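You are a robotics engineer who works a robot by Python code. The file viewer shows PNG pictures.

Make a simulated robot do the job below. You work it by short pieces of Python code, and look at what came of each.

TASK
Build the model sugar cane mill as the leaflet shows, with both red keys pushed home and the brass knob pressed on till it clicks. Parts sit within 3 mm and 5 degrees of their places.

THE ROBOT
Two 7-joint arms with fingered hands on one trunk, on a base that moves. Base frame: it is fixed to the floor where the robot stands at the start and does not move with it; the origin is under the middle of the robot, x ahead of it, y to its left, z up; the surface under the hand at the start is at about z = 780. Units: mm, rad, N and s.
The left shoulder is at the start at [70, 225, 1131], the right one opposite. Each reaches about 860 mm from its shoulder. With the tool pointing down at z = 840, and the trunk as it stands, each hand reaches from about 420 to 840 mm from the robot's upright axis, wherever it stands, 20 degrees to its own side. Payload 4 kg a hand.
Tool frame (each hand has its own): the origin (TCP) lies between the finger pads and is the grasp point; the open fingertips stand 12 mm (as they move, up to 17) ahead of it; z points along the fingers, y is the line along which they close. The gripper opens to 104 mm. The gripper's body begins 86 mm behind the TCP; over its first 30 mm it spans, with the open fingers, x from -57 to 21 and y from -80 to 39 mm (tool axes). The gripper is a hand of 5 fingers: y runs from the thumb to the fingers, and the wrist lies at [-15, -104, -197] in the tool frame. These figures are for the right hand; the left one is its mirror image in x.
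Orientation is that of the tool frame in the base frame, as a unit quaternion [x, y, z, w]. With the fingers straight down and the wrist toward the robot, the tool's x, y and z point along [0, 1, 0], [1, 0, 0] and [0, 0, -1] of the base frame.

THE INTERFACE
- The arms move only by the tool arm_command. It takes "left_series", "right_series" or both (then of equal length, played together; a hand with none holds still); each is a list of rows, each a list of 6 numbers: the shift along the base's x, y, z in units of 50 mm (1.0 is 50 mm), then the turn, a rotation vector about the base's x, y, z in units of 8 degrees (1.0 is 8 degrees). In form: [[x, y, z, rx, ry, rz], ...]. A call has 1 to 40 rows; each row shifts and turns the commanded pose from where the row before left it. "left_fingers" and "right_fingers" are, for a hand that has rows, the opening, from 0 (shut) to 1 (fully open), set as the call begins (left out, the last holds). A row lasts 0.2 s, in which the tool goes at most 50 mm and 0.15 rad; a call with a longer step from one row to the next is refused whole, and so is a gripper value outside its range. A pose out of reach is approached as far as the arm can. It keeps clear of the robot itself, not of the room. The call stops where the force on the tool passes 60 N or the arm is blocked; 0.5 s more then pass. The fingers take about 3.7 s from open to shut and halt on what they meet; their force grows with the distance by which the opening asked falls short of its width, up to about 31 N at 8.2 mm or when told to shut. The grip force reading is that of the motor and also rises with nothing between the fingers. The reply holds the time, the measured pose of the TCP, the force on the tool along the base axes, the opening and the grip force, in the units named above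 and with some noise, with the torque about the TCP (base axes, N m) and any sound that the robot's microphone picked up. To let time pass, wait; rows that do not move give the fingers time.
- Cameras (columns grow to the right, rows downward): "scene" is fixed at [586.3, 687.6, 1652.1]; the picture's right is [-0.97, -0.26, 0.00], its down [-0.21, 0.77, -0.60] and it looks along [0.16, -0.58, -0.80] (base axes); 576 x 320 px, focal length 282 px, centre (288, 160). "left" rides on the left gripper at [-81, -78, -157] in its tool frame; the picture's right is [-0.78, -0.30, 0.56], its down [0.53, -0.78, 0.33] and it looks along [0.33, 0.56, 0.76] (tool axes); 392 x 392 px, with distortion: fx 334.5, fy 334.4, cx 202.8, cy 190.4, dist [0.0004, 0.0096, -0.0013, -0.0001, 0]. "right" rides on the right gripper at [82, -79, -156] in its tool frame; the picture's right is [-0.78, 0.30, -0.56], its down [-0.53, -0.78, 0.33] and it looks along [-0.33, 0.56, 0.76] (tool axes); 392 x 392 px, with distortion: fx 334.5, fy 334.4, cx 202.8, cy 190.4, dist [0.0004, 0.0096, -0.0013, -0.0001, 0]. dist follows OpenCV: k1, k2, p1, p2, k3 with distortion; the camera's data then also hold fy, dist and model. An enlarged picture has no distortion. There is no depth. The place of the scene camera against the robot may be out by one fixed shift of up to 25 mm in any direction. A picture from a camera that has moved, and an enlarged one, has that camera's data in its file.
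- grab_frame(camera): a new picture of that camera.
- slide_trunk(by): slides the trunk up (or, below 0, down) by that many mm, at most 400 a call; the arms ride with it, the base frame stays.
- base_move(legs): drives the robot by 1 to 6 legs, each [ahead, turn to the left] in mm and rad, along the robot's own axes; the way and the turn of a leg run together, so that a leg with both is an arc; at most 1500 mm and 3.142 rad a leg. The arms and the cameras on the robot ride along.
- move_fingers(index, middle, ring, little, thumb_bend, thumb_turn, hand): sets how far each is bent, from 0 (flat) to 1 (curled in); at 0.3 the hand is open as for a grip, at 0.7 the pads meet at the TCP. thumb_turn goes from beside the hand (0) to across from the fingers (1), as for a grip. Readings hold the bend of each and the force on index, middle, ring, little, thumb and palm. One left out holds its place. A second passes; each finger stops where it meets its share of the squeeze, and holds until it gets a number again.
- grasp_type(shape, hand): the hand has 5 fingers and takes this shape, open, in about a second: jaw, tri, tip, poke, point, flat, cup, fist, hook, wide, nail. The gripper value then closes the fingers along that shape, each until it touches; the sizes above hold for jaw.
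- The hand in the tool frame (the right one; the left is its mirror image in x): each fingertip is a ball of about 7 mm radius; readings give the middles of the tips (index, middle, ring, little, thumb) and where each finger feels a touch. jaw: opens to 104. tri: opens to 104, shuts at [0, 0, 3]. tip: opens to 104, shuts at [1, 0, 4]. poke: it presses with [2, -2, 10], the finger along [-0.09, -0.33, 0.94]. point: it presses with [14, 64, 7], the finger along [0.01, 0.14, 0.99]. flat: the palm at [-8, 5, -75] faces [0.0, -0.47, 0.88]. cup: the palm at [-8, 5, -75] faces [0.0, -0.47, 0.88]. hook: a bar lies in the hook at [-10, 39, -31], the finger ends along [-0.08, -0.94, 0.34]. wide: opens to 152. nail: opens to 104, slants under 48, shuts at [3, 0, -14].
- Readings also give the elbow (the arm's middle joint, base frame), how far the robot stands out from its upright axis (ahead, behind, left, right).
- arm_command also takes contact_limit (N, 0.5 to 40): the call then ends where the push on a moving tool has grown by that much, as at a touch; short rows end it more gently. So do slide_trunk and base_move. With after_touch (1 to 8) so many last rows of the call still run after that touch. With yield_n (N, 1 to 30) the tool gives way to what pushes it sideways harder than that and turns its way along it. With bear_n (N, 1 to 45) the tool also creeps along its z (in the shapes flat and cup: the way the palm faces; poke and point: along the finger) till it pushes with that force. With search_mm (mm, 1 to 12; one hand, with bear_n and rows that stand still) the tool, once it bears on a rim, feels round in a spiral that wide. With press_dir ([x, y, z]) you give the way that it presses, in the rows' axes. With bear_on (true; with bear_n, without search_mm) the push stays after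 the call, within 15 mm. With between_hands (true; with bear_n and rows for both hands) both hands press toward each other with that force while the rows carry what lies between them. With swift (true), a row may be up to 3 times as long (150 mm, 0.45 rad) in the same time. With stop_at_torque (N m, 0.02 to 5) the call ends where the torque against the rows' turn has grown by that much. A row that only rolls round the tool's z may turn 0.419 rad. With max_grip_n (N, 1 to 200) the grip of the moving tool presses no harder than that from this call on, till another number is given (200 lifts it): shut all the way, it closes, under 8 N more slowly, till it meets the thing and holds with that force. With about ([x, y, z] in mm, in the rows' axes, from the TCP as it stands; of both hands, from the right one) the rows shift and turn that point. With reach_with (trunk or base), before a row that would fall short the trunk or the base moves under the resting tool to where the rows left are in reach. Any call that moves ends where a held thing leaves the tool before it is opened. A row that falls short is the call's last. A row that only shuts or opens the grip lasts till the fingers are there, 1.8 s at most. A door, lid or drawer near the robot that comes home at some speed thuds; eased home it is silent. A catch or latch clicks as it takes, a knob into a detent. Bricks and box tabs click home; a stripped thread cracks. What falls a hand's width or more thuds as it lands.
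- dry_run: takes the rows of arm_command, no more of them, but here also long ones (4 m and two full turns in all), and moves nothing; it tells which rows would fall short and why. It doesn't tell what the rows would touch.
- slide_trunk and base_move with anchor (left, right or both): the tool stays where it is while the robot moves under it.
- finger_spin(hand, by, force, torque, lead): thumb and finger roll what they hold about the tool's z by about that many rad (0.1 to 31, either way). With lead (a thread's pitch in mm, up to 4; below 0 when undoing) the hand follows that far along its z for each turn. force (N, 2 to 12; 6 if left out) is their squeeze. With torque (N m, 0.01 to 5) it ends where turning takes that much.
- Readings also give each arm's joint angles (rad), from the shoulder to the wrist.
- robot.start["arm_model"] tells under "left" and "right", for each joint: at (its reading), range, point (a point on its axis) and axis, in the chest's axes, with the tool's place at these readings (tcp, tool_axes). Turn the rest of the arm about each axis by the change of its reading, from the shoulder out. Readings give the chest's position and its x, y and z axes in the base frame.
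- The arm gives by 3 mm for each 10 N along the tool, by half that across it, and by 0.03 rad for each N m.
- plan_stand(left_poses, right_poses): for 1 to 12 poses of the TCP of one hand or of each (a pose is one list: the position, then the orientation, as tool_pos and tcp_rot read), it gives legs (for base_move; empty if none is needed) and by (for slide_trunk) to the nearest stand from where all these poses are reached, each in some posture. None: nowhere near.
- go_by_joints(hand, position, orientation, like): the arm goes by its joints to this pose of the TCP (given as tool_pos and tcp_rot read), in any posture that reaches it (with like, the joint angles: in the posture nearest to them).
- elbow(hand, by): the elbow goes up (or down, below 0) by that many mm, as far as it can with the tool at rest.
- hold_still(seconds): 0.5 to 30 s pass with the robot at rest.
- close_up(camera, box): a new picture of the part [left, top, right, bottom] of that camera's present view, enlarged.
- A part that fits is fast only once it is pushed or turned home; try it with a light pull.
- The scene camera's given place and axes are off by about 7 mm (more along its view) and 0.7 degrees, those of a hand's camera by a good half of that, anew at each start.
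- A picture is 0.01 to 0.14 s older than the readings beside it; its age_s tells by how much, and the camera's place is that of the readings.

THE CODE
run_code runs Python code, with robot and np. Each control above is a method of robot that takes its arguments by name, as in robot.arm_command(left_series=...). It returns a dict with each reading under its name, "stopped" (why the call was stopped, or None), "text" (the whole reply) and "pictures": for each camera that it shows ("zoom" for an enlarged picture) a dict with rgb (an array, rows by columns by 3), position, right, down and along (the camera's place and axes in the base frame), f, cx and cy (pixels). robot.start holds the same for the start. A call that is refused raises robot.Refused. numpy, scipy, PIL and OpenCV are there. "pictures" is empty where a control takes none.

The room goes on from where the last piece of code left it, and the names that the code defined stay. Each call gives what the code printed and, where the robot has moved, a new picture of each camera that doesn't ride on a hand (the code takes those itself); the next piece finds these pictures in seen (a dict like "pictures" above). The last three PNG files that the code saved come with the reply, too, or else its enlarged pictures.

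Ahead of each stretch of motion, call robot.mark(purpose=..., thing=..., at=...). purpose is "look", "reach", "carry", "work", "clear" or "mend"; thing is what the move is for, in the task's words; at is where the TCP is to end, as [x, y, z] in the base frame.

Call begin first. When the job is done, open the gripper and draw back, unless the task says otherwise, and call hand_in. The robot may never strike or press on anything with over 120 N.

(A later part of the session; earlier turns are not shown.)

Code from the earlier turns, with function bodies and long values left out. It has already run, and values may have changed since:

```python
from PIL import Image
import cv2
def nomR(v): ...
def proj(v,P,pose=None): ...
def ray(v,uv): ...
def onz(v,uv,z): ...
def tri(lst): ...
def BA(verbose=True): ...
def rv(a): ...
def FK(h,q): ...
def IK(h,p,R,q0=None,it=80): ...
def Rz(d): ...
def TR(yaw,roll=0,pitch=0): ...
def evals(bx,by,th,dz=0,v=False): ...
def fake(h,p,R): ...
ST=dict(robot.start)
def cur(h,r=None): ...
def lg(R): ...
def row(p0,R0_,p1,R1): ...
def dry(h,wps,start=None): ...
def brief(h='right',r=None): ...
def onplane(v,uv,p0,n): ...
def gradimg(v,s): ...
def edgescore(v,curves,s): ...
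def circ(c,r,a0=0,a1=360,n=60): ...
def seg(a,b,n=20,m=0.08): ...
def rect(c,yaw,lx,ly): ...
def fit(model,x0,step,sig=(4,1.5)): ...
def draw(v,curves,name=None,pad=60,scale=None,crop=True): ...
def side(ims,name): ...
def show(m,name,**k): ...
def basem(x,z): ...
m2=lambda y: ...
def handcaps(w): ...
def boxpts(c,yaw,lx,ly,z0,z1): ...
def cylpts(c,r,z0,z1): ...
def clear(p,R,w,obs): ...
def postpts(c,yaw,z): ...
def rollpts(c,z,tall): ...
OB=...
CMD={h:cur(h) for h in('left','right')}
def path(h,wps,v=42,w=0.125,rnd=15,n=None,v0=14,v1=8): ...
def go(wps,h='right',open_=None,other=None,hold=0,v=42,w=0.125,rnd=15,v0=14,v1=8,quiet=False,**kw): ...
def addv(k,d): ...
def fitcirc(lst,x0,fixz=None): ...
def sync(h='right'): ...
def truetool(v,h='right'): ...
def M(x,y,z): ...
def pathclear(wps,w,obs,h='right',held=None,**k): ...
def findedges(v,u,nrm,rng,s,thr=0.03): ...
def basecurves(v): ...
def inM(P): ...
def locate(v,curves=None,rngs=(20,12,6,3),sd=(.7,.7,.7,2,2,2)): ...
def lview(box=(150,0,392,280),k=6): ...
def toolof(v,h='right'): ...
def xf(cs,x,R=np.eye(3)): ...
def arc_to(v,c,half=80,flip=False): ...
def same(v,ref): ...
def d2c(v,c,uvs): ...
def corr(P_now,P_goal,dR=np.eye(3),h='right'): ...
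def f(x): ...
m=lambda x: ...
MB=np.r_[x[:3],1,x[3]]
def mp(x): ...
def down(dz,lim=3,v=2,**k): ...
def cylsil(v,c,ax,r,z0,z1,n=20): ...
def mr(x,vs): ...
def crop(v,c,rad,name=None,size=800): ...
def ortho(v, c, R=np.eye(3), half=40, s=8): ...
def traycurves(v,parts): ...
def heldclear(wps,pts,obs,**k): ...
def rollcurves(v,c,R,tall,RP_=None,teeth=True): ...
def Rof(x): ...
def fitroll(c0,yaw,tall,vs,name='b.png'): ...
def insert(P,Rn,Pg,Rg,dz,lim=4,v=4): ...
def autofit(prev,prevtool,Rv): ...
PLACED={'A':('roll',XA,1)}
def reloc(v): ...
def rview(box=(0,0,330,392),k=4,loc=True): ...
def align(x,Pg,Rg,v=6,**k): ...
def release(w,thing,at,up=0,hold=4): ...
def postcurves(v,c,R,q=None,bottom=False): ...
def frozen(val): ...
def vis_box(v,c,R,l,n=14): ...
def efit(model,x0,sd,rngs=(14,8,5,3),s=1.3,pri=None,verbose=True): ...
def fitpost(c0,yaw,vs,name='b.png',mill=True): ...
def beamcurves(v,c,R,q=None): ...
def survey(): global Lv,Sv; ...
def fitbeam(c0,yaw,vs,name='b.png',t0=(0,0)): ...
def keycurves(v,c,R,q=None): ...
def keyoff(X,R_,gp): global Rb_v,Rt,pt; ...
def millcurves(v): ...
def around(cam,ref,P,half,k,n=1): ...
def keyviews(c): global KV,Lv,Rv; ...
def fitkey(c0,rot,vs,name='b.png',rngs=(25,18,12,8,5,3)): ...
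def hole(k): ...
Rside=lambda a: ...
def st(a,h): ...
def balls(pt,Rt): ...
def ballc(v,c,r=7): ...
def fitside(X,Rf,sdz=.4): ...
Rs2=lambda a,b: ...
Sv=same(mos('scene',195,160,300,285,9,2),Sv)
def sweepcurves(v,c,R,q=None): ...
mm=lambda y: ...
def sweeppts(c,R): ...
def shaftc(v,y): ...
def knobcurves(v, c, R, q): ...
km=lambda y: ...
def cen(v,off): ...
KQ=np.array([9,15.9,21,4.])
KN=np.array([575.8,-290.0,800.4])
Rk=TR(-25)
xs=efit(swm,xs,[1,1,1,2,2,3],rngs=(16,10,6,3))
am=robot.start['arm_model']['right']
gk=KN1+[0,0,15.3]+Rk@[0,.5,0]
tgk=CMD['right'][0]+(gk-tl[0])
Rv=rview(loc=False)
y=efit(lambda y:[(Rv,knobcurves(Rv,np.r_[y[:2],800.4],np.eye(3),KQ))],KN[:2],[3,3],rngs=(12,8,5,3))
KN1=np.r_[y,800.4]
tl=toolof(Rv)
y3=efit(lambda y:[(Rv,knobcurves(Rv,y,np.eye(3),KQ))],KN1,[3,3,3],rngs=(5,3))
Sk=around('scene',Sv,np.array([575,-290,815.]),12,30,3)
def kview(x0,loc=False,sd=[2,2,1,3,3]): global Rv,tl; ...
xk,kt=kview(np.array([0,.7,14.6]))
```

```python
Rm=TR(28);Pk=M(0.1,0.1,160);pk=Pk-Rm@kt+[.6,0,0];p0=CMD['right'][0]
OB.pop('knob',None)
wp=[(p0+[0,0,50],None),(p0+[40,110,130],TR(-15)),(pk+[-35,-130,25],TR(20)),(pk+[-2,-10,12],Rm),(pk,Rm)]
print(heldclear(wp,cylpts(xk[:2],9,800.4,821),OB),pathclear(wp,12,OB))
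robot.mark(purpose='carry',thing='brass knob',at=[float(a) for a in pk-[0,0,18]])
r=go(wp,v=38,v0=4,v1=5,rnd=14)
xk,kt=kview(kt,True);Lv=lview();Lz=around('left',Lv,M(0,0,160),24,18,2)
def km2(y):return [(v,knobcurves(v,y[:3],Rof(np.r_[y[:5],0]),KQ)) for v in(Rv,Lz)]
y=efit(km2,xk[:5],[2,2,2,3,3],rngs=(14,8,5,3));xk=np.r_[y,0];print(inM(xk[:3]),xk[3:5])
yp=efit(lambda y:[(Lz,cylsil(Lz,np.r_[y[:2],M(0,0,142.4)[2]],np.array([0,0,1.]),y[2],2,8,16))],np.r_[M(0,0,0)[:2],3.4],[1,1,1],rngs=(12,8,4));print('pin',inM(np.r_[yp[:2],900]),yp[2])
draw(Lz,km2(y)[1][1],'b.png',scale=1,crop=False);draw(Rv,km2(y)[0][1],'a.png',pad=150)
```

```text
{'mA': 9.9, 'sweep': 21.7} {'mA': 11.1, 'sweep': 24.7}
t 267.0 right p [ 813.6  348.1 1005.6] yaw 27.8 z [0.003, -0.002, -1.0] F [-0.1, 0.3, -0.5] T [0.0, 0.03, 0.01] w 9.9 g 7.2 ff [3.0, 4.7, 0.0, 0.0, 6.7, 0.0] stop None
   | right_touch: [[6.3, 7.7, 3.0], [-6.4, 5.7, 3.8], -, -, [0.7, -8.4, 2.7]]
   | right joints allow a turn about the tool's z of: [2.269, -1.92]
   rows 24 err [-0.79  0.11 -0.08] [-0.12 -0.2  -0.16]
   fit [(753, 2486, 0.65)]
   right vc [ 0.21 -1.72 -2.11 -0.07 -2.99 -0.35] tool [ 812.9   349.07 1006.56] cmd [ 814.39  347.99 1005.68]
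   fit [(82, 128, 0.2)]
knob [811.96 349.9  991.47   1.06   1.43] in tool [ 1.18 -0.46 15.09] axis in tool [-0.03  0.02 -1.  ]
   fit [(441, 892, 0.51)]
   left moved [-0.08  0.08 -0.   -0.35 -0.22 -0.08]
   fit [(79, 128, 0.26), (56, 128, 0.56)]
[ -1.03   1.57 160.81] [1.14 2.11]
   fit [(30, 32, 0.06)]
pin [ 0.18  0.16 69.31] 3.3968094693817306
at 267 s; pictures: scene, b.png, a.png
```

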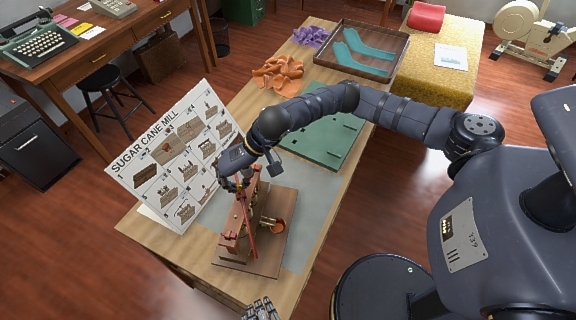

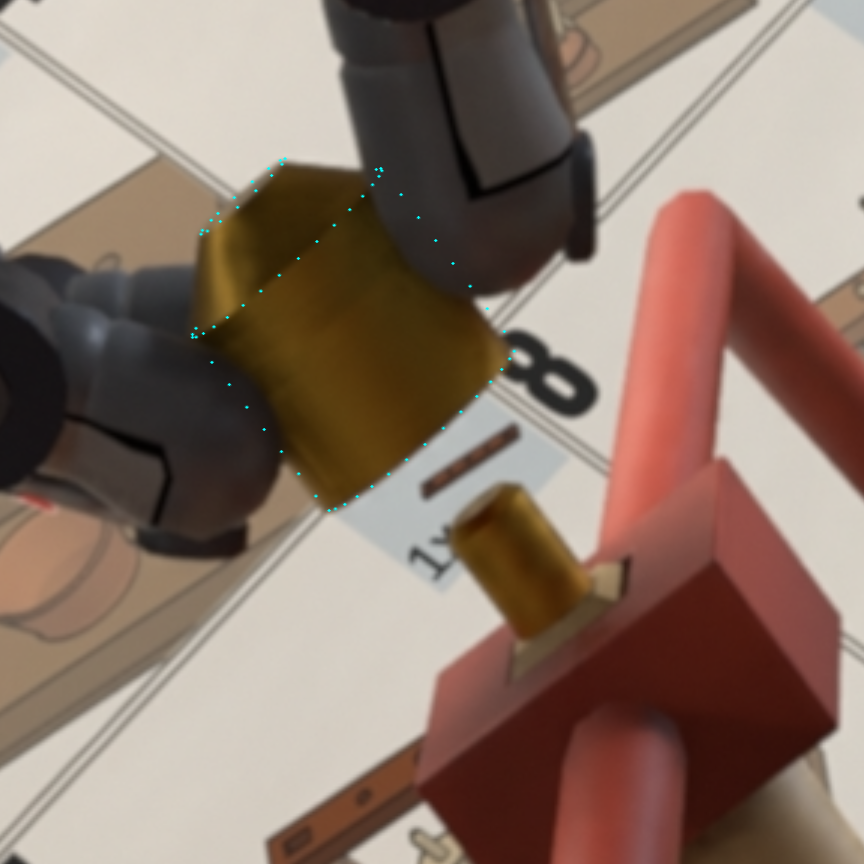

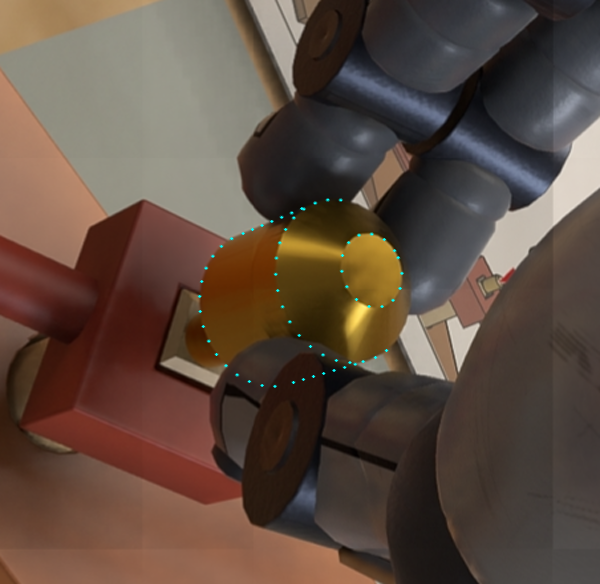

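```python
def hubfit():
    global xh
    xh=efit(lambda x:[(Rv,sweepcurves(Rv,x[:3],Rof(x))[:-4]+sweepcurves(Rv,x[:3],Rof(x))[-2:]),(Lz,sweepcurves(Lz,x[:3],Rof(x))[:-8])],xs,[2,2,1,1,1,2],rngs=(10,6,3))
    print('hub',inM(xh[:3]),xh[3:5],xh[5]-MB[2])
hubfit()
r=align(xk,M(0.2,0.1,154.5),np.eye(3),v=3);brief()
xk,kt=kview(kt,True);Lv=lview();Lz=around('left',Lv,M(0,0,156),24,18,2)
y=efit(km2,xk[:5],[2,2,2,3,3],rngs=(14,8,5,3));xk=np.r_[y,0];print(inM(xk[:3]),xk[3:5]);hubfit()
draw(Lz,km2(y)[1][1],'b.png',scale=.8,crop=False);draw(Rv,km2(y)[0][1]+sweepcurves(Rv,xh[:3],Rof(xh))[:-4],'a.png',pad=80)
```

```text
fit [(166, 284, 0.7), (91, 144, 0.62)]
hub [  0.22  -0.32 142.04] [-0.29  0.15] 30.47521054780058
t 268.1 right p [ 814.5  345.9 1000.8] yaw 27.9 z [0.037, -0.02, -0.999] F [-0.1, 0.8, -1.0] T [0.01, 0.04, 0.04] w 10.5 g 7.2 ff [2.5, 4.6, 0.0, 0.1, 6.5, 0.1] stop None
   | right_touch: [[5.6, 8.2, 3.4], [-6.0, 6.1, 2.5], -, -, [0.6, -8.4, 3.0]]
   | right joints allow a turn about the tool's z of: [2.443, -2.094]
   fit [(751, 2486, 0.71)]
   right vc [ 0.48 -1.81  0.2  -0.69 -3.66  0.32] tool [ 814.22  347.71 1000.35] cmd [815.17 346.87 999.49]
   fit [(75, 128, 0.22)]
knob [813.52 348.38 985.3   -0.44  -0.75] in tool [ 1.39 -0.64 15.  ] axis in tool [-0.02  0.01 -1.  ]
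   fit [(444, 892, 0.5)]
   left moved [ 0.03  0.03 -0.02 -0.07  0.23 -0.2 ]
   fit [(69, 128, 0.29), (54, 128, 0.77)]
[  0.57   0.08 154.76] [-0.1 -0.6]
   fit [(175, 284, 0.66), (78, 144, 0.89)]
hub [  0.19  -0.23 141.96] [-0.36  0.49] 30.495557112373277
at 268 s; pictures: scene, b.png, a.png
```

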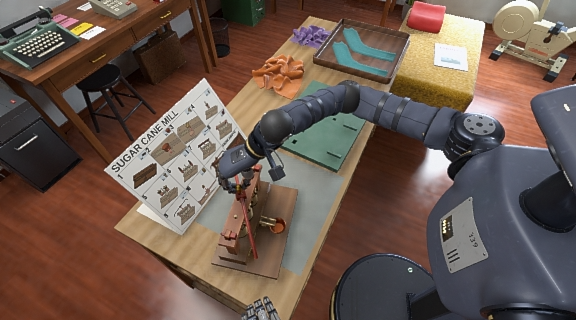

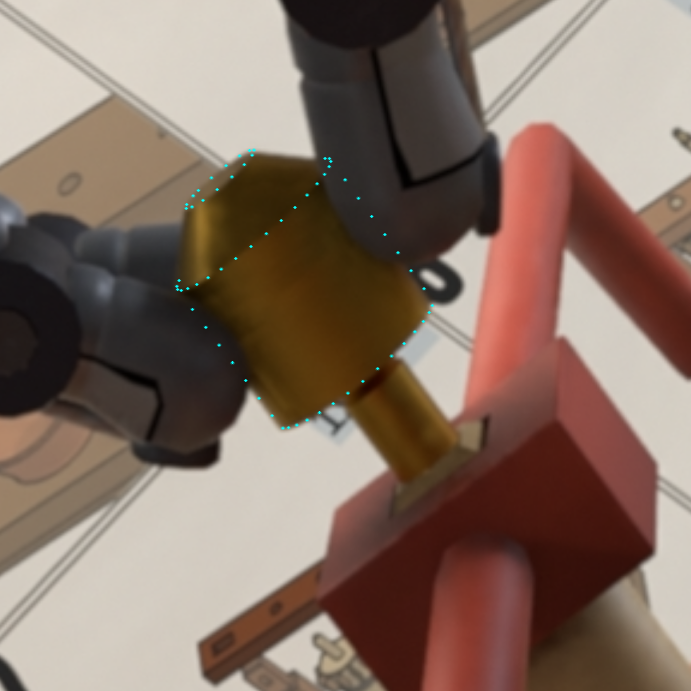

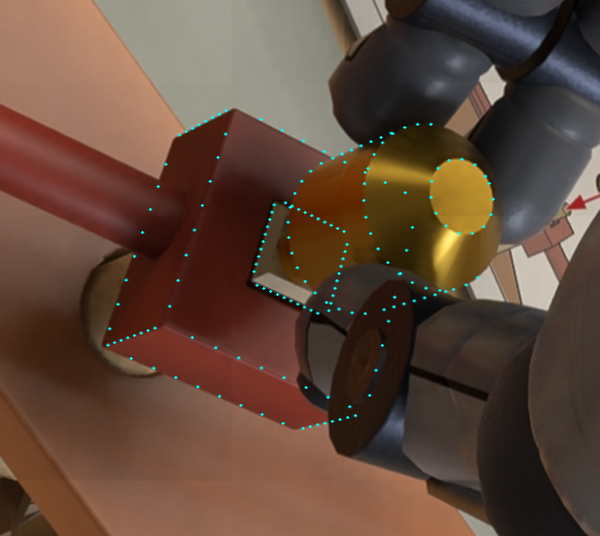

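```python
r=down(12.8,lim=2.5,v=1.6,v0=1.5,v1=1.2,hold=2)
def kcheck(z=150):
    global xk,kt,Lv,Lz
    xk,kt=kview(kt,True);Lv=lview();Lz=around('left',Lv,M(0,0,z),24,18,2)
    y=efit(km2,xk[:5],[2,2,2,3,3],rngs=(14,8,5,3));xk=np.r_[y,0];print('KNOB',inM(xk[:3]),xk[3:5]);hubfit()
    draw(Lz,km2(y)[1][1],'b.png',scale=.8,crop=False);draw(Rv,km2(y)[0][1]+sweepcurves(Rv,xh[:3],Rof(xh))[:-4],'a.png',pad=80)
kcheck()
```

```text
t 270.7 right p [815.2 347.6 989.3] yaw 27.9 z [0.039, -0.017, -0.999] F [-1.0, -0.2, -0.6] T [0.01, 0.0, 0.02] w 9.8 g 7.8 ff [2.7, 4.2, 0.0, 0.1, 5.8, 0.0] stop stopped in row 11 (right hand): the force on the tool changed by as much as was asked; the commanded pose now lies on the row's line, as far along as the tool got
   | right_mean force: [-1.27, 0.12, 2.53]
   | right_touch: [[5.7, 7.9, 2.9], [-6.1, 5.7, 3.3], -, -, [0.5, -9.4, 3.2]]
   | right joints allow a turn about the tool's z of: [2.443, -2.094]
   | heard: snap
   | stopped in row 11 (right hand): the force on the tool changed by as much as was asked; the commanded pose now lies on the row's line, as far along as the tool got
   rows 9 err [0.03 0.73 2.61] [ 0.2  -0.13 -0.16]
   fit [(736, 2486, 0.58)]
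   right vc [ 0.62 -1.29 -0.98 -0.59 -2.34  0.02] tool [814.56 347.55 988.98] cmd [815.17 346.87 989.3 ]
   fit [(78, 128, 0.23)]
knob [813.57 348.18 974.15  -0.03   0.19] in tool [ 1.5  -0.9  14.77] axis in tool [-0.03  0.02 -1.  ]
   fit [(441, 892, 0.46)]
   left moved [ 0.02  0.   -0.03  0.11  0.17 -0.08]
   fit [(79, 128, 0.27), (53, 128, 0.78)]
KNOB [  0.63  -0.29 143.61] [-0.25  0.03]
   fit [(114, 284, 0.73), (71, 144, 0.94)]
hub [  0.6   -0.45 142.04] [-0.46  0.61] 30.89373585667876
at 271 s; pictures: scene, b.png, a.png
```

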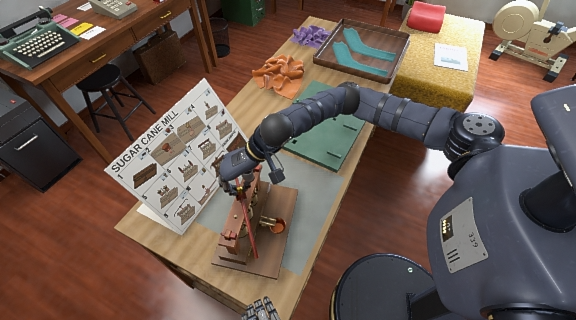

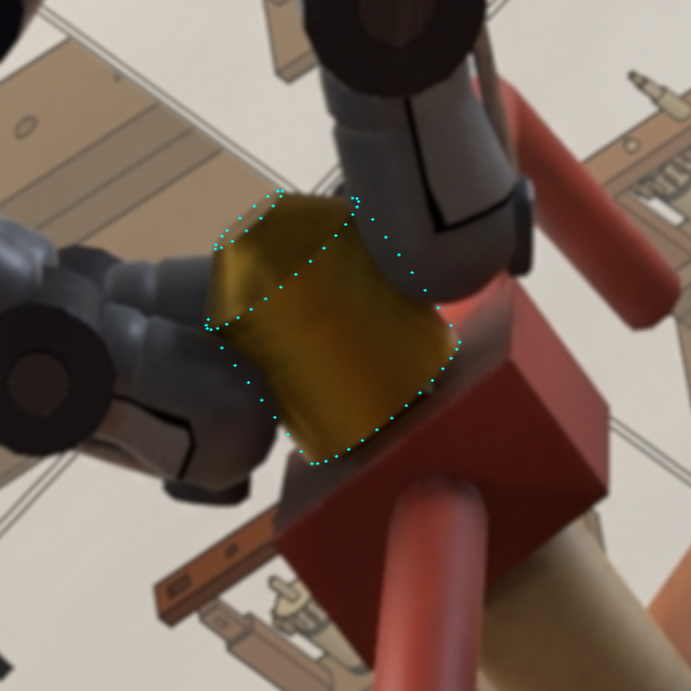

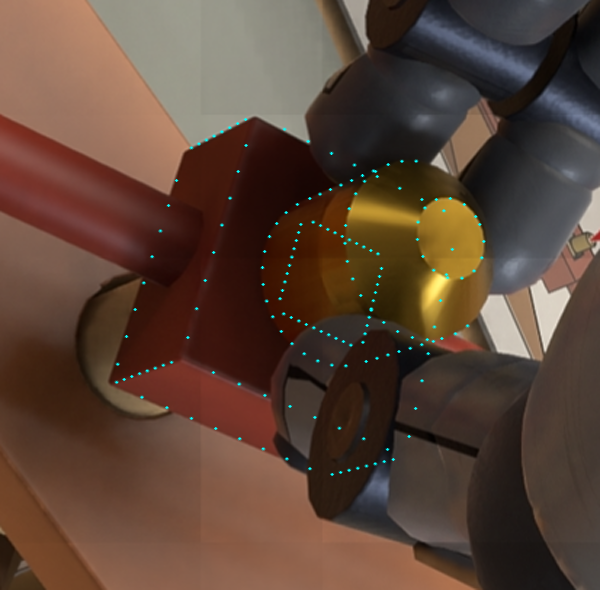

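```python
robot.mark(purpose='work',thing='brass knob',at=[float(a) for a in CMD['right'][0]-[0,0,1]])
PK0=CMD['right'][0].copy()
r=go([(PK0+[-.4,.1,-5],None)],v=1,v0=1,v1=1,contact_limit=7,open_=0,max_grip_n=14,hold=2)
CMD['right']=(np.r_[PK0[:2]+[-.4,.1],CMD['right'][0][2]],CMD['right'][1])
kcheck()
```

```text
t 272.4 right p [813.5 347.5 987.2] yaw 27.9 z [0.039, -0.017, -0.999] F [0.6, -0.9, 4.2] T [-0.01, -0.01, -0.02] w 9.2 g 13.8 ff [6.9, 8.1, 0.0, 0.0, 11.4, 0.1] stop None
   | right_mean force: [0.4, -0.3, 4.55]
   | right_touch: [[8.3, 8.2, 3.4], [-4.7, 6.0, 3.4], -, -, [1.2, -8.6, 2.1]]
   | right joints allow a turn about the tool's z of: [2.443, -2.094]
   rows 6 err [-1.27  0.53  2.9 ] [ 0.2  -0.13 -0.16]
   fit [(655, 2486, 0.7)]
   right vc [-0.15 -1.33 -1.61 -0.78 -2.68  0.58] tool [813.99 347.38 987.87] cmd [814.77 346.97 984.3 ]
   fit [(78, 128, 0.24)]
knob [813.53 349.17 973.6   -0.55   0.36] in tool [ 2.25  0.06 14.21] axis in tool [-0.03  0.04 -1.  ]
   fit [(436, 892, 0.46)]
   left moved [ 0.03 -0.08 -0.05  0.32  0.18  0.06]
   fit [(78, 128, 0.22), (46, 128, 0.98)]
KNOB [  0.31   0.87 143.65] [-0.63  0.03]
   fit [(46, 284, 1.51), (60, 144, 0.5)]
hub [  0.17  -0.23 141.67] [0.22 1.38] 31.01567969116224
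at 272 s; pictures: scene, b.png, a.png
```

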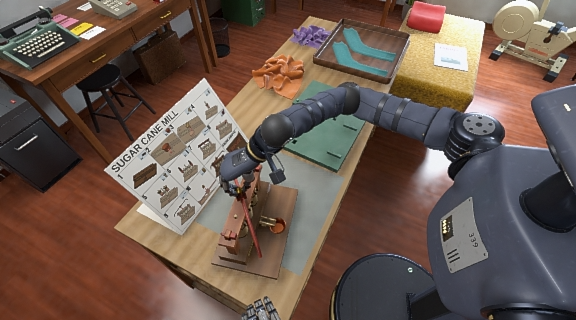

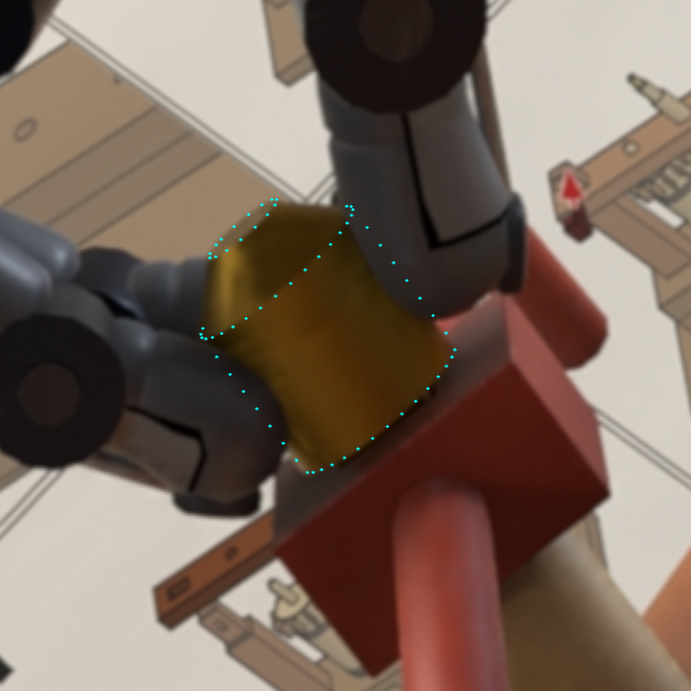

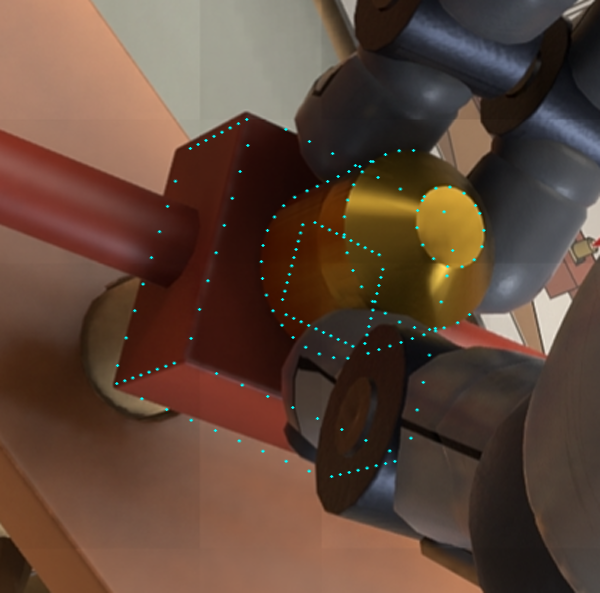

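```python
def sweepfit(vs,y0=None):
    global xs
    def cv(v,x):
        a=sweepcurves(v,x[:3],Rof(x));return a[:-4]+a[-2:] if v is Rv else a
    x=np.r_[M(.2,0,142),0,0,MB[2]+30]
    ys=np.arange(-10,12,.25);sc=[sum(edgescore(v,cv(v,x+[0,0,0,0,0,d])[-2:],1.5) for v in vs) for d in ys];x[5]+=ys[np.argmax(sc)]
    m=lambda x:[(v,cv(v,x)) for v in vs]
    xs=efit(m,x,[1,1,1,2,2,3],rngs=(10,6,4,3));print('SWEEP',inM(xs[:3]),xs[3:5],round(xs[5]-MB[2],1));show(m(xs),'a.png',pad=30)
print({k:(inM(v[1][:3]),round(v[1][5]-MB[2],1)) for k,v in PLACED.items()})
survey();sweepfit((Lv,Rv,Sv))
```

```text
{'A': (array([ 0.15, -0.13,  1.04]), np.float64(30.9)), 'B': (array([  0.38, -51.78,   1.14]), np.float64(-16.3)), 'C': (array([ 0.02, 52.23,  1.1 ]), np.float64(46.1)), 'P1': (array([   0.15, -107.15,    1.11]), np.float64(0.1)), 'P2': (array([  0.05, 108.14,   1.07]), np.float64(-0.9))}
   fit [(452, 892, 0.46)]
   left moved [ 0.01 -0.01 -0.04  0.02 -0.08  0.08]
   fit [(462, 892, 0.37)]
scene [ 0.06 -0.03 -0.56 -0.03  0.05  0.03]
A   fit [(131, 260, 0.39), (76, 260, 0.4)]
   fit [(193, 372, 0.51), (122, 372, 0.58)]
roller [ 0.61 -0.6   1.15] tilt [-0.6  -0.05] yaw in mill 34.8 tip [  0.61  -0.79 -16.85]
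B   fit [(109, 260, 0.42), (67, 260, 0.46)]
   fit [(164, 372, 0.51), (90, 372, 0.51)]
roller [  0.4  -51.81   1.13] tilt [-0.22  0.06] yaw in mill -16.6 tip [  0.38 -51.88 -16.87]
C   fit [(142, 260, 0.39), (93, 260, 0.48)]
   fit [(196, 372, 0.44), (123, 372, 0.65)]
roller [-0.2  52.1   1.13] tilt [-0.2   0.08] yaw in mill 45.2 tip [ -0.23  52.04 -16.87]
P1   fit [(127, 338, 0.32), (68, 338, 0.32)]
post [   0.16 -107.06    1.04] tilt [0.28 0.11] yaw in mill 0.1 tip [   0.13 -106.97  -16.96]
P2   fit [(129, 338, 0.37), (158, 338, 0.34)]
post [  0.08 108.13   1.05] tilt [-0.   0.1] yaw in mill -0.9 tip [  0.05 108.13 -16.95]
   fit [(179, 344, 0.66), (114, 284, 0.81), (158, 312, 0.71)]
SWEEP [  0.26   0.65 142.16] [-1.11  0.36] 33.9
at 272 s; pictures: b.png, a.png
```

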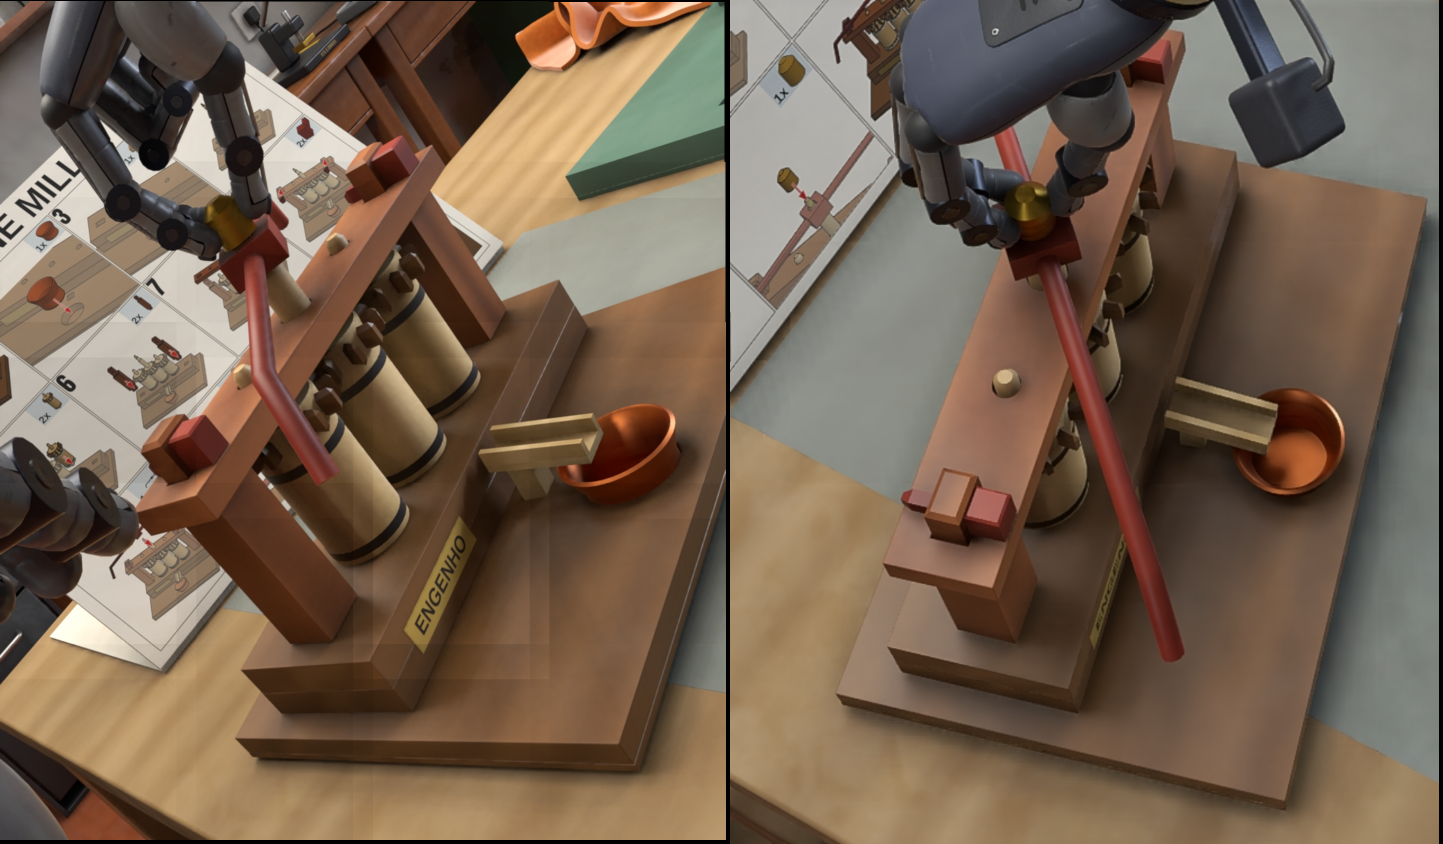

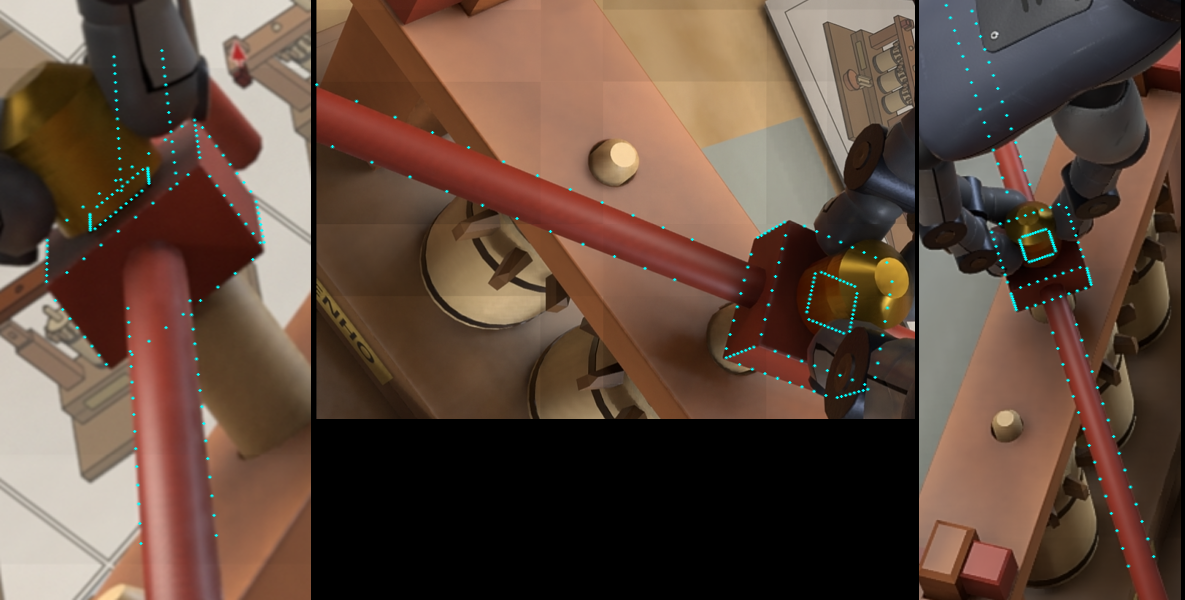

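```python
ax=M(0.3,0.4,150)
p1,R1_=corr(ax,ax+[0,-.3,0],Rz(-4.0))
robot.mark(purpose='work',thing='brass knob',at=[float(a) for a in p1+[0,0,7]])
r=go([(p1+[0,0,3],R1_),(p1+[0,0,7],None)],v=1.2,w=.02,v0=1,v1=1,rnd=.3,hold=3)
kcheck();Image.open('b.png').save('c.png')
survey();sweepfit((Lv,Rv,Sv))
```

```text
t 275.4 right p [814.5 345.5 991. ] yaw 23.9 z [0.038, -0.015, -0.999] F [0.5, -0.1, -2.6] T [-0.01, 0.04, -0.02] w 9.2 g 13.8 ff [8.5, 5.4, 0.0, 0.0, 11.7, 0.1] stop None
   | right_mean force: [-0.06, -0.06, -1.53]
   | right_touch: [[8.1, 8.0, 2.6], [-6.0, 5.9, 2.2], -, -, [1.1, -7.0, 1.9]]
   | right joints allow a turn about the tool's z of: [2.443, -2.094]
   rows 7 err [-0.13 -1.06 -0.3 ] [ 0.43 -0.14 -0.16]
   fit [(734, 2486, 0.65)]
   right vc [ 0.02 -0.41 -1.17  0.18 -2.09  1.46] tool [813.77 346.66 990.62] cmd [814.63 346.56 991.3 ]
   fit [(83, 128, 0.31)]
knob [813.44 348.92 976.64  -0.58   0.21] in tool [ 2.58  0.27 13.93] axis in tool [-0.02  0.03 -1.  ]
   fit [(446, 892, 0.51)]
   left moved [-0.04  0.04  0.1  -0.45 -0.36 -0.02]
   fit [(82, 128, 0.28), (44, 128, 1.23)]
KNOB [  0.3    0.62 146.52] [-0.55 -0.14]
   fit [(49, 284, 0.86), (26, 144, 0.74)]
hub [  1.2    0.15 141.45] [-1.03  0.32] 33.77978123552237
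   fit [(445, 892, 0.5)]
   left moved [ 0.02  0.    0.05 -0.02  0.01 -0.07]
   fit [(431, 892, 0.39)]
scene [ 0.05 -0.03 -0.52 -0.05  0.07  0.07]
A   fit [(133, 260, 0.53), (79, 260, 0.38)]
   fit [(181, 372, 0.62), (122, 372, 0.48)]
roller [ 0.48 -0.55  3.85] tilt [-0.32  0.08] yaw in mill 29.8 tip [  0.45  -0.65 -14.15]
B   fit [(114, 260, 0.47), (68, 260, 0.43)]
   fit [(166, 372, 0.52), (88, 372, 0.69)]
roller [  0.39 -51.78   1.14] tilt [-0.18  0.09] yaw in mill -16.5 tip [  0.35 -51.83 -16.86]
C   fit [(147, 260, 0.45), (67, 260, 0.59)]
   fit [(210, 372, 0.45), (100, 372, 0.77)]
roller [-0.23 52.09  1.16] tilt [-0.22  0.06] yaw in mill 45.2 tip [ -0.26  52.03 -16.84]
P1   fit [(126, 338, 0.34), (68, 338, 0.37)]
post [   0.14 -107.02    1.06] tilt [0.35 0.14] yaw in mill 0.1 tip [   0.1  -106.91  -16.94]
P2   fit [(125, 338, 0.48), (158, 338, 0.33)]
post [  0.02 108.14   1.13] tilt [-0.   0.1] yaw in mill -0.9 tip [ -0.01 108.14 -16.87]
   fit [(106, 344, 0.94), (128, 284, 0.5), (143, 312, 0.73)]
SWEEP [  0.74   0.01 143.26] [0.12 0.08] 29.5
at 275 s; pictures: scene, c.png, b.png, a.png
```

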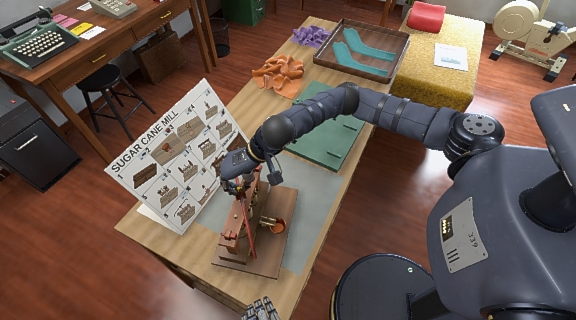

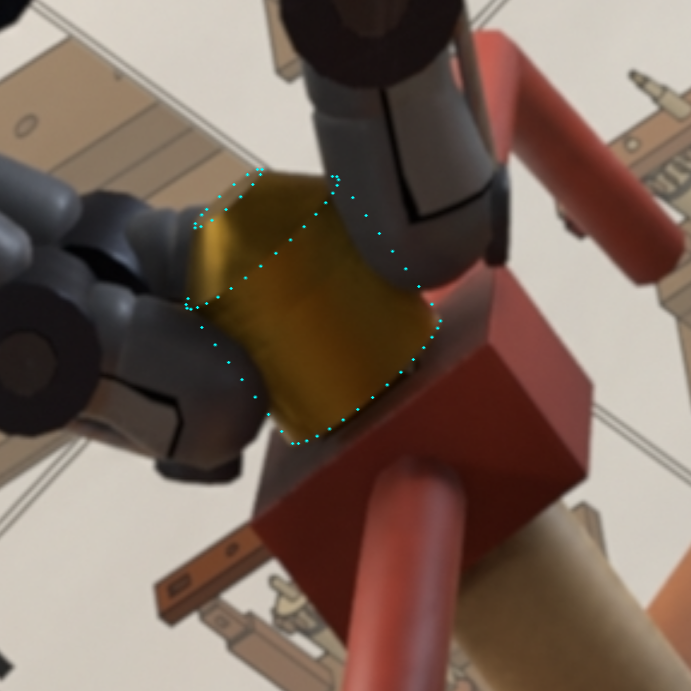

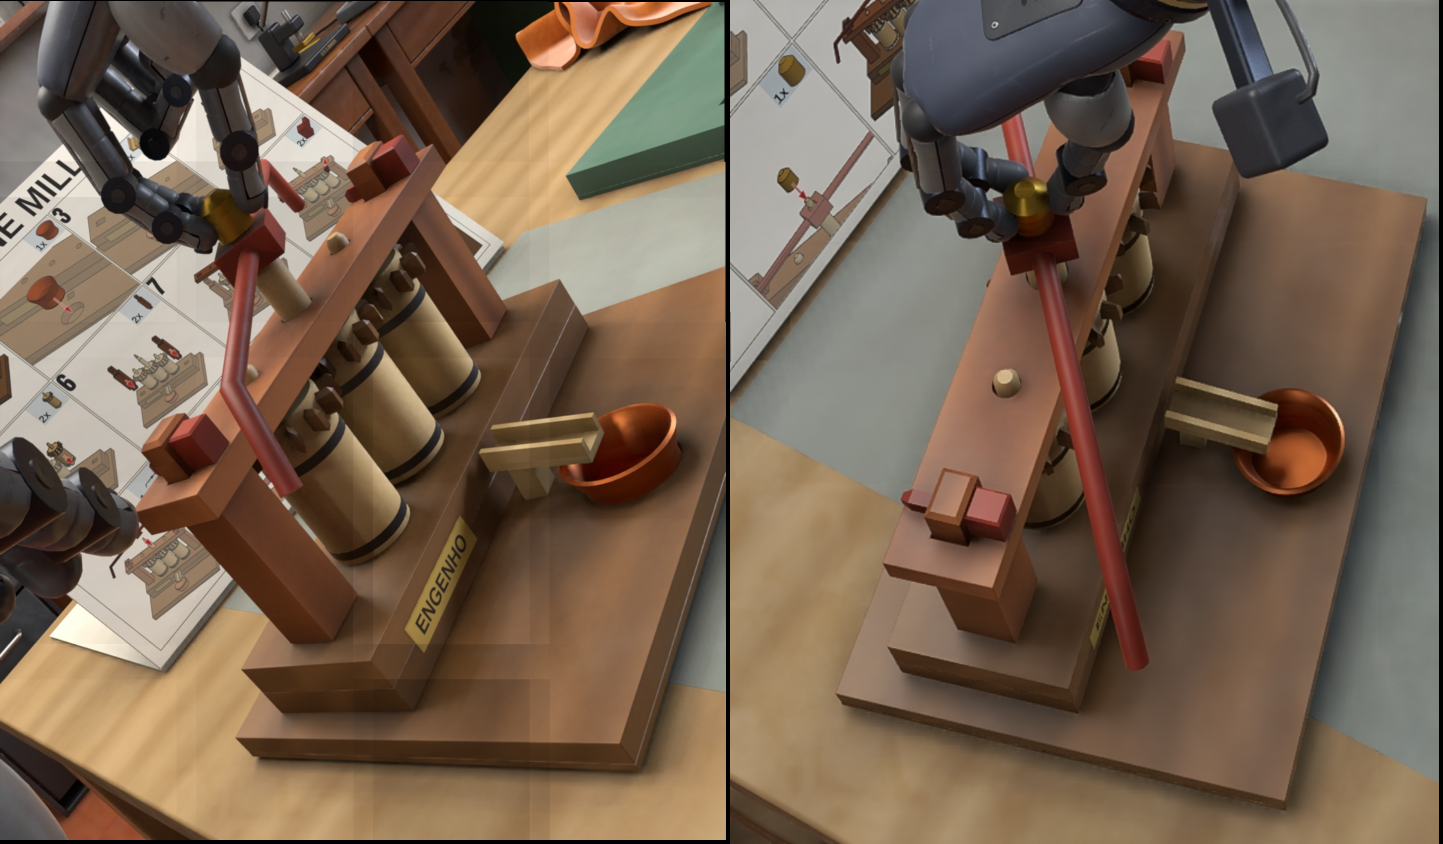

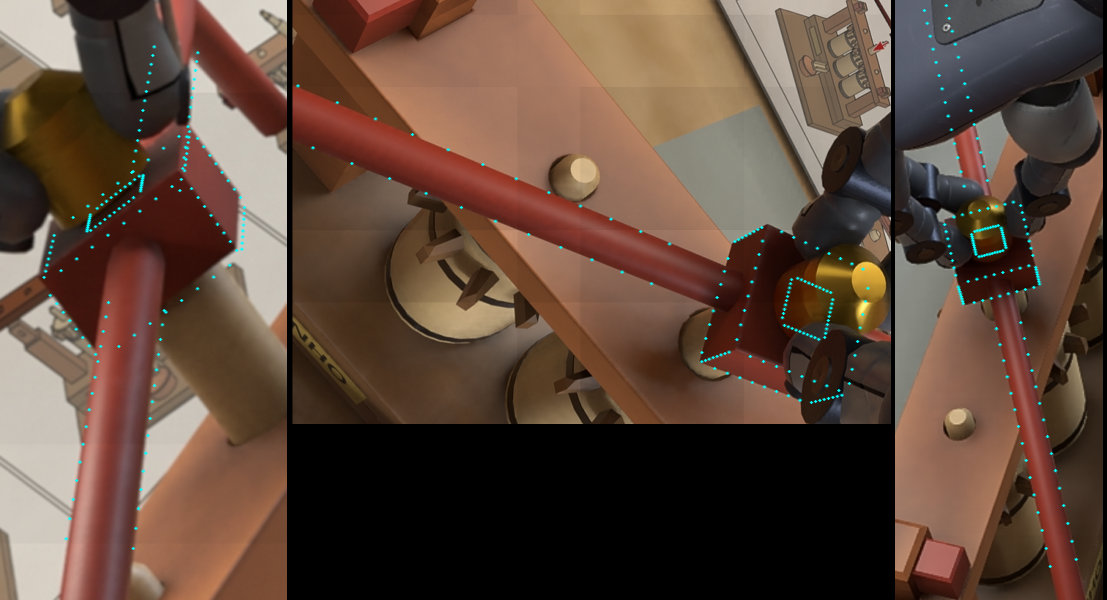

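```python
robot.mark(purpose='work',thing='brass knob',at=[float(a) for a in CMD['right'][0]-[0,0,4.5]])
r=go([(CMD['right'][0]-[0.2,0.1,4.5],None)],v=1.5,v0=1,v1=1,hold=2)
r=release(40,'brass knob',[640,130,1030],hold=0);brief()
Rv=rview();survey();sweepfit((Lv,Rv,Sv))
```

```text
t 277.3 right p [813.6 345.4 987.9] yaw 23.9 z [0.038, -0.015, -0.999] F [-0.5, -0.9, 2.6] T [0.02, 0.01, -0.02] w 9.0 g 14.3 ff [9.1, 5.7, 0.1, 0.1, 11.8, 0.0] stop None
   | right_mean force: [-0.04, -0.08, 0.74]
   | right_touch: [[7.0, 8.8, 3.1], [-6.5, 5.1, 1.6], -, -, [2.0, -6.6, 1.9]]
   | right joints allow a turn about the tool's z of: [2.443, -2.094]
   rows 4 err [-0.83 -1.06  1.1 ] [ 0.43 -0.14 -0.16]
t 279.0 right p [815.  346.6 986.7] yaw 23.9 z [0.038, -0.015, -0.999] F [0.0, -0.2, -0.6] T [0.02, 0.0, 0.01] w 39.9 g 0.0 ff [0.0, 0.1, 0.0, 0.0, 0.0, 0.0] stop None
   | right_mean force: [-0.07, -0.09, 0.69]
   | right joints allow a turn about the tool's z of: [2.443, -2.094]
   fit [(716, 2486, 0.67)]
   right vc [-0.27 -1.69 -0.39  0.16 -2.41  1.02] tool [813.88 347.05 986.56] cmd [814.43 346.46 986.8 ]
   fit [(438, 892, 0.49)]
   left moved [-0.02 -0.01 -0.01  0.08 -0.    0.05]
   fit [(385, 892, 0.4)]
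scene [ 0.06 -0.03 -0.55 -0.04  0.07  0.03]
A   fit [(136, 260, 0.4), (77, 260, 0.36)]
   fit [(186, 372, 0.54), (124, 372, 0.42)]
roller [ 0.43 -0.5   1.02] tilt [0.02 0.13] yaw in mill 29.0 tip [  0.39  -0.49 -16.98]
B   fit [(112, 260, 0.42), (74, 260, 0.39)]
   fit [(172, 372, 0.48), (108, 372, 0.48)]
roller [  0.43 -51.6    1.12] tilt [ 0.17 -0.01] yaw in mill -17.1 tip [  0.44 -51.55 -16.88]
C   fit [(143, 260, 0.43), (54, 260, 0.39)]
   fit [(200, 372, 0.45), (80, 372, 0.65)]
roller [-0.34 52.11  1.19] tilt [-0.25  0.08] yaw in mill 45.3 tip [ -0.37  52.04 -16.81]
P1   fit [(128, 338, 0.33), (72, 338, 0.46)]
post [   0.14 -106.97    1.04] tilt [0.35 0.09] yaw in mill 0.2 tip [   0.12 -106.86  -16.96]
P2   fit [(125, 338, 0.39), (160, 338, 0.34)]
post [  0.03 108.11   1.08] tilt [-0.   0.1] yaw in mill -0.9 tip [  0.   108.11 -16.92]
   fit [(200, 344, 0.67), (140, 284, 0.78), (191, 344, 0.78)]
SWEEP [  0.45  -0.66 141.77] [0.02 0.48] 28.8
at 279 s; pictures: scene, b.png, a.png
```

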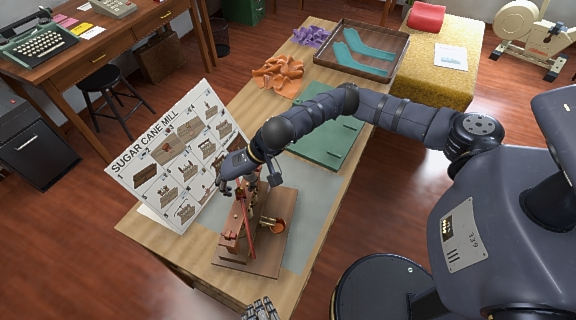

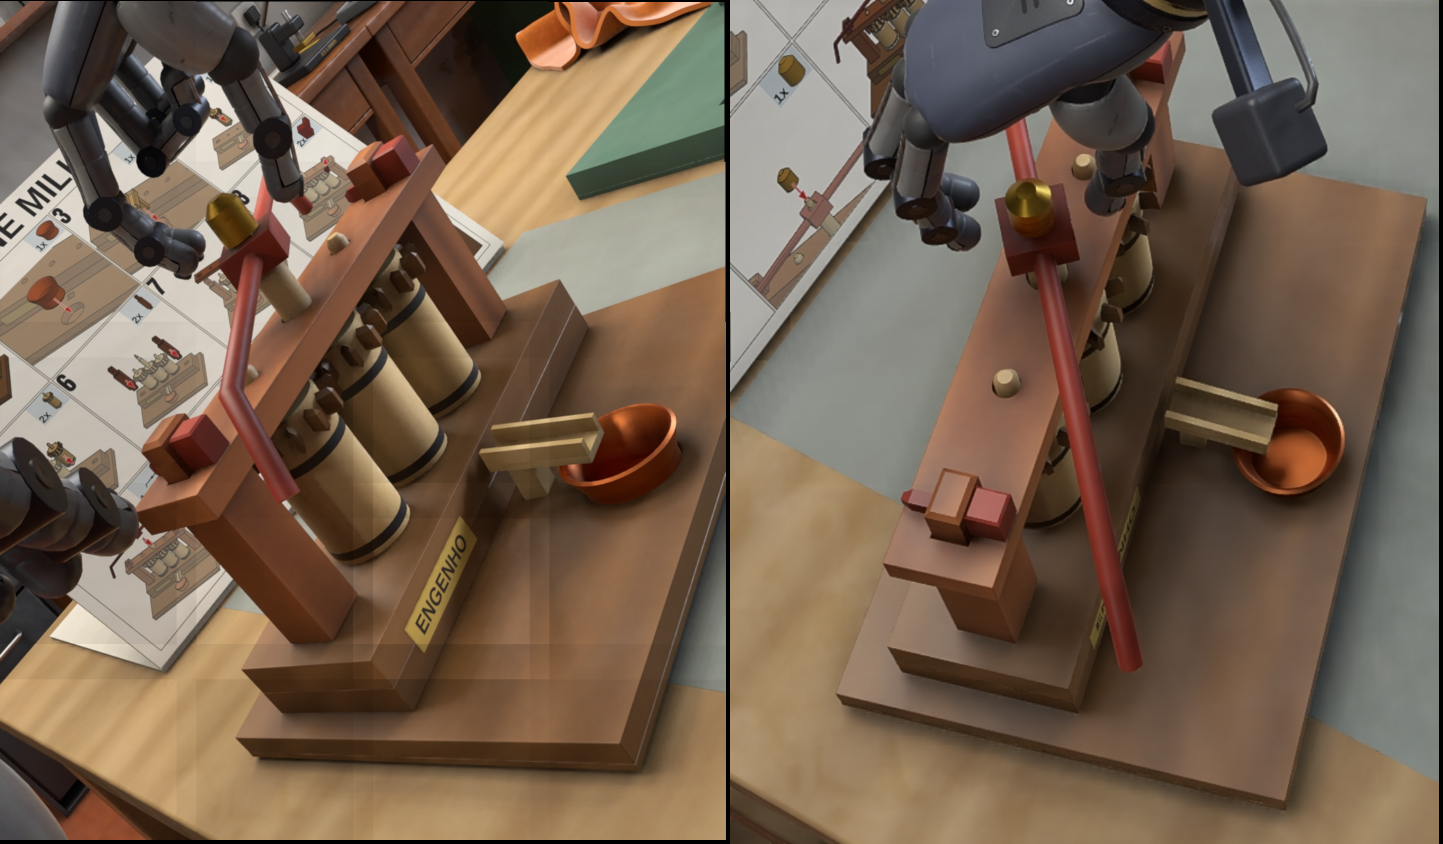

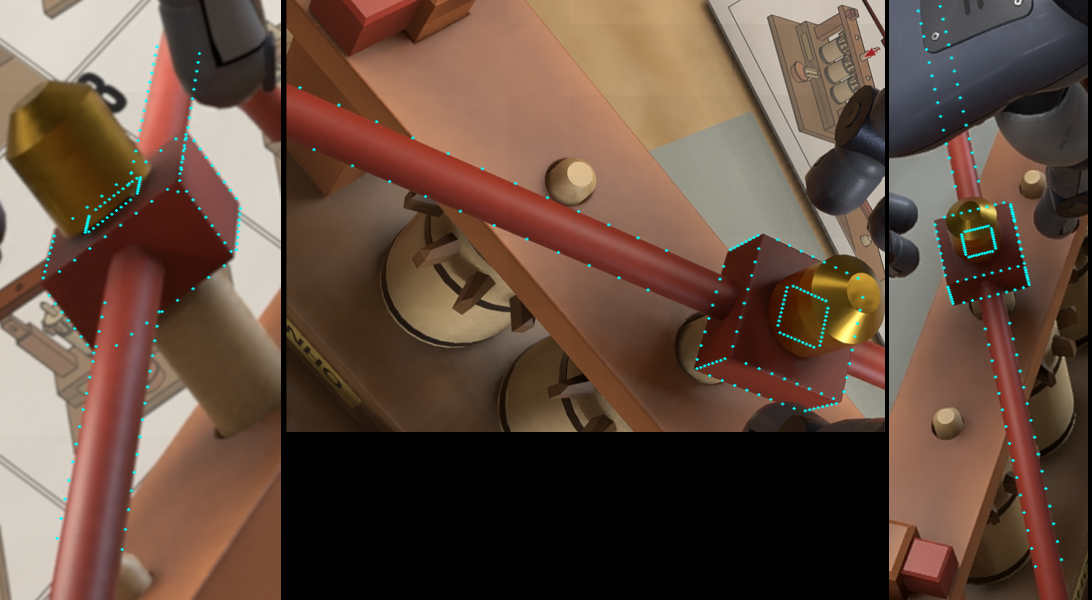

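```python
OB['knob']=cylpts(M(0,0,0)[:2],9,M(0,0,143)[2],M(0,0,165)[2])
p0,R0_=CMD['right'];pe=np.array([640,130,1050.])
wp=[(p0+[0,0,55],None),(pe,TR(15))]
print(pathclear(wp,40,OB),pathclear(wp,104,OB),dry('right',[(wp[0][0],R0_),wp[1]])[0][:30])
robot.mark(purpose='clear',thing='model sugar cane mill',at=[float(a) for a in pe])
r=go(wp,open_=104,v=30,v0=8,v1=6,rnd=12,hold=1)
Rv=rview(box=(0,0,392,392));survey();sweepfit((Lv,Sv))
Lz=around('left',Lv,M(0,0,148),24,18,2);Sz=around('scene',Sv,M(0,0,148),14,24,2)
m=lambda y:[(v,knobcurves(v,y[:3],Rof(np.r_[y[:5],0]),KQ)) for v in(Lz,Sz)]
y=efit(m,np.r_[M(.3,0,143.3),0,0],[2,2,2,3,3],rngs=(12,8,5,3));print('KNOB',inM(y[:3]),y[3:5])
Image.fromarray(Lz['rgb']).save('c.png');Image.fromarray(cv2.resize(Rv['rgb'],None,fx=.8,fy=.8)).save('a.png')
```

```text
{'mA': 9.9, 'sweep': 18.0, 'knob': 8.5} {'knob': 19.5} every row is in reach
right fi
t 282.4 right p [ 639.5  129.8 1048.5] yaw 15.1 z [0.004, -0.001, -1.0] F [0.9, -0.1, 0.8] T [-0.01, 0.0, 0.0] w 98.3 g 0.0 ff [0.0, 0.0, 0.0, 0.1, 0.0, 0.0] stop None
   | right joints allow a turn about the tool's z of: [2.443, -3.665]
   rows 14 err [-0.5 -0.2 -1.5] [-0.05 -0.25  0.11]
   fit [(988, 2646, 0.46)]
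   right vc [ 0.05 -0.76 -1.85 -0.83 -0.58  0.29] tool [ 639.73  130.92 1049.86] cmd [ 640.  130. 1050.]
   fit [(445, 892, 0.49)]
   left moved [ 0.02 -0.04 -0.02  0.2   0.14 -0.1 ]
   fit [(461, 892, 0.33)]
scene [ 0.07 -0.04 -0.61 -0.01  0.06  0.03]
A   fit [(133, 260, 0.48), (72, 260, 0.4)]
   fit [(190, 372, 0.58), (121, 372, 0.48)]
roller [ 0.45 -0.53  1.  ] tilt [0.02 0.13] yaw in mill 28.8 tip [  0.41  -0.52 -17.  ]
B   fit [(107, 260, 0.46), (66, 260, 0.44)]
   fit [(166, 372, 0.5), (93, 372, 0.51)]
roller [  0.4  -51.7    1.12] tilt [-0.05  0.07] yaw in mill -16.6 tip [  0.38 -51.72 -16.88]
C   fit [(139, 260, 0.4), (57, 260, 0.41)]
   fit [(199, 372, 0.44), (88, 372, 0.65)]
roller [-0.33 52.09  1.2 ] tilt [-0.27  0.08] yaw in mill 45.3 tip [ -0.36  52.   -16.8 ]
P1   fit [(134, 338, 0.32), (130, 338, 0.31)]
post [   0.14 -107.13    1.06] tilt [0.22 0.12] yaw in mill 0.1 tip [   0.11 -107.06  -16.94]
P2   fit [(134, 338, 0.4), (158, 338, 0.34)]
post [  0.03 108.12   1.09] tilt [0.  0.1] yaw in mill -0.9 tip [  0.   108.12 -16.91]
   fit [(196, 344, 0.67), (229, 344, 0.45)]
SWEEP [  0.47  -0.39 141.92] [-0.45  0.73] 28.5
   fit [(54, 128, 0.74), (91, 128, 0.82)]
KNOB [  0.54  -0.14 143.72] [-0.57 -0.03]
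at 282 s; pictures: scene, b.png, c.png, a.png
```

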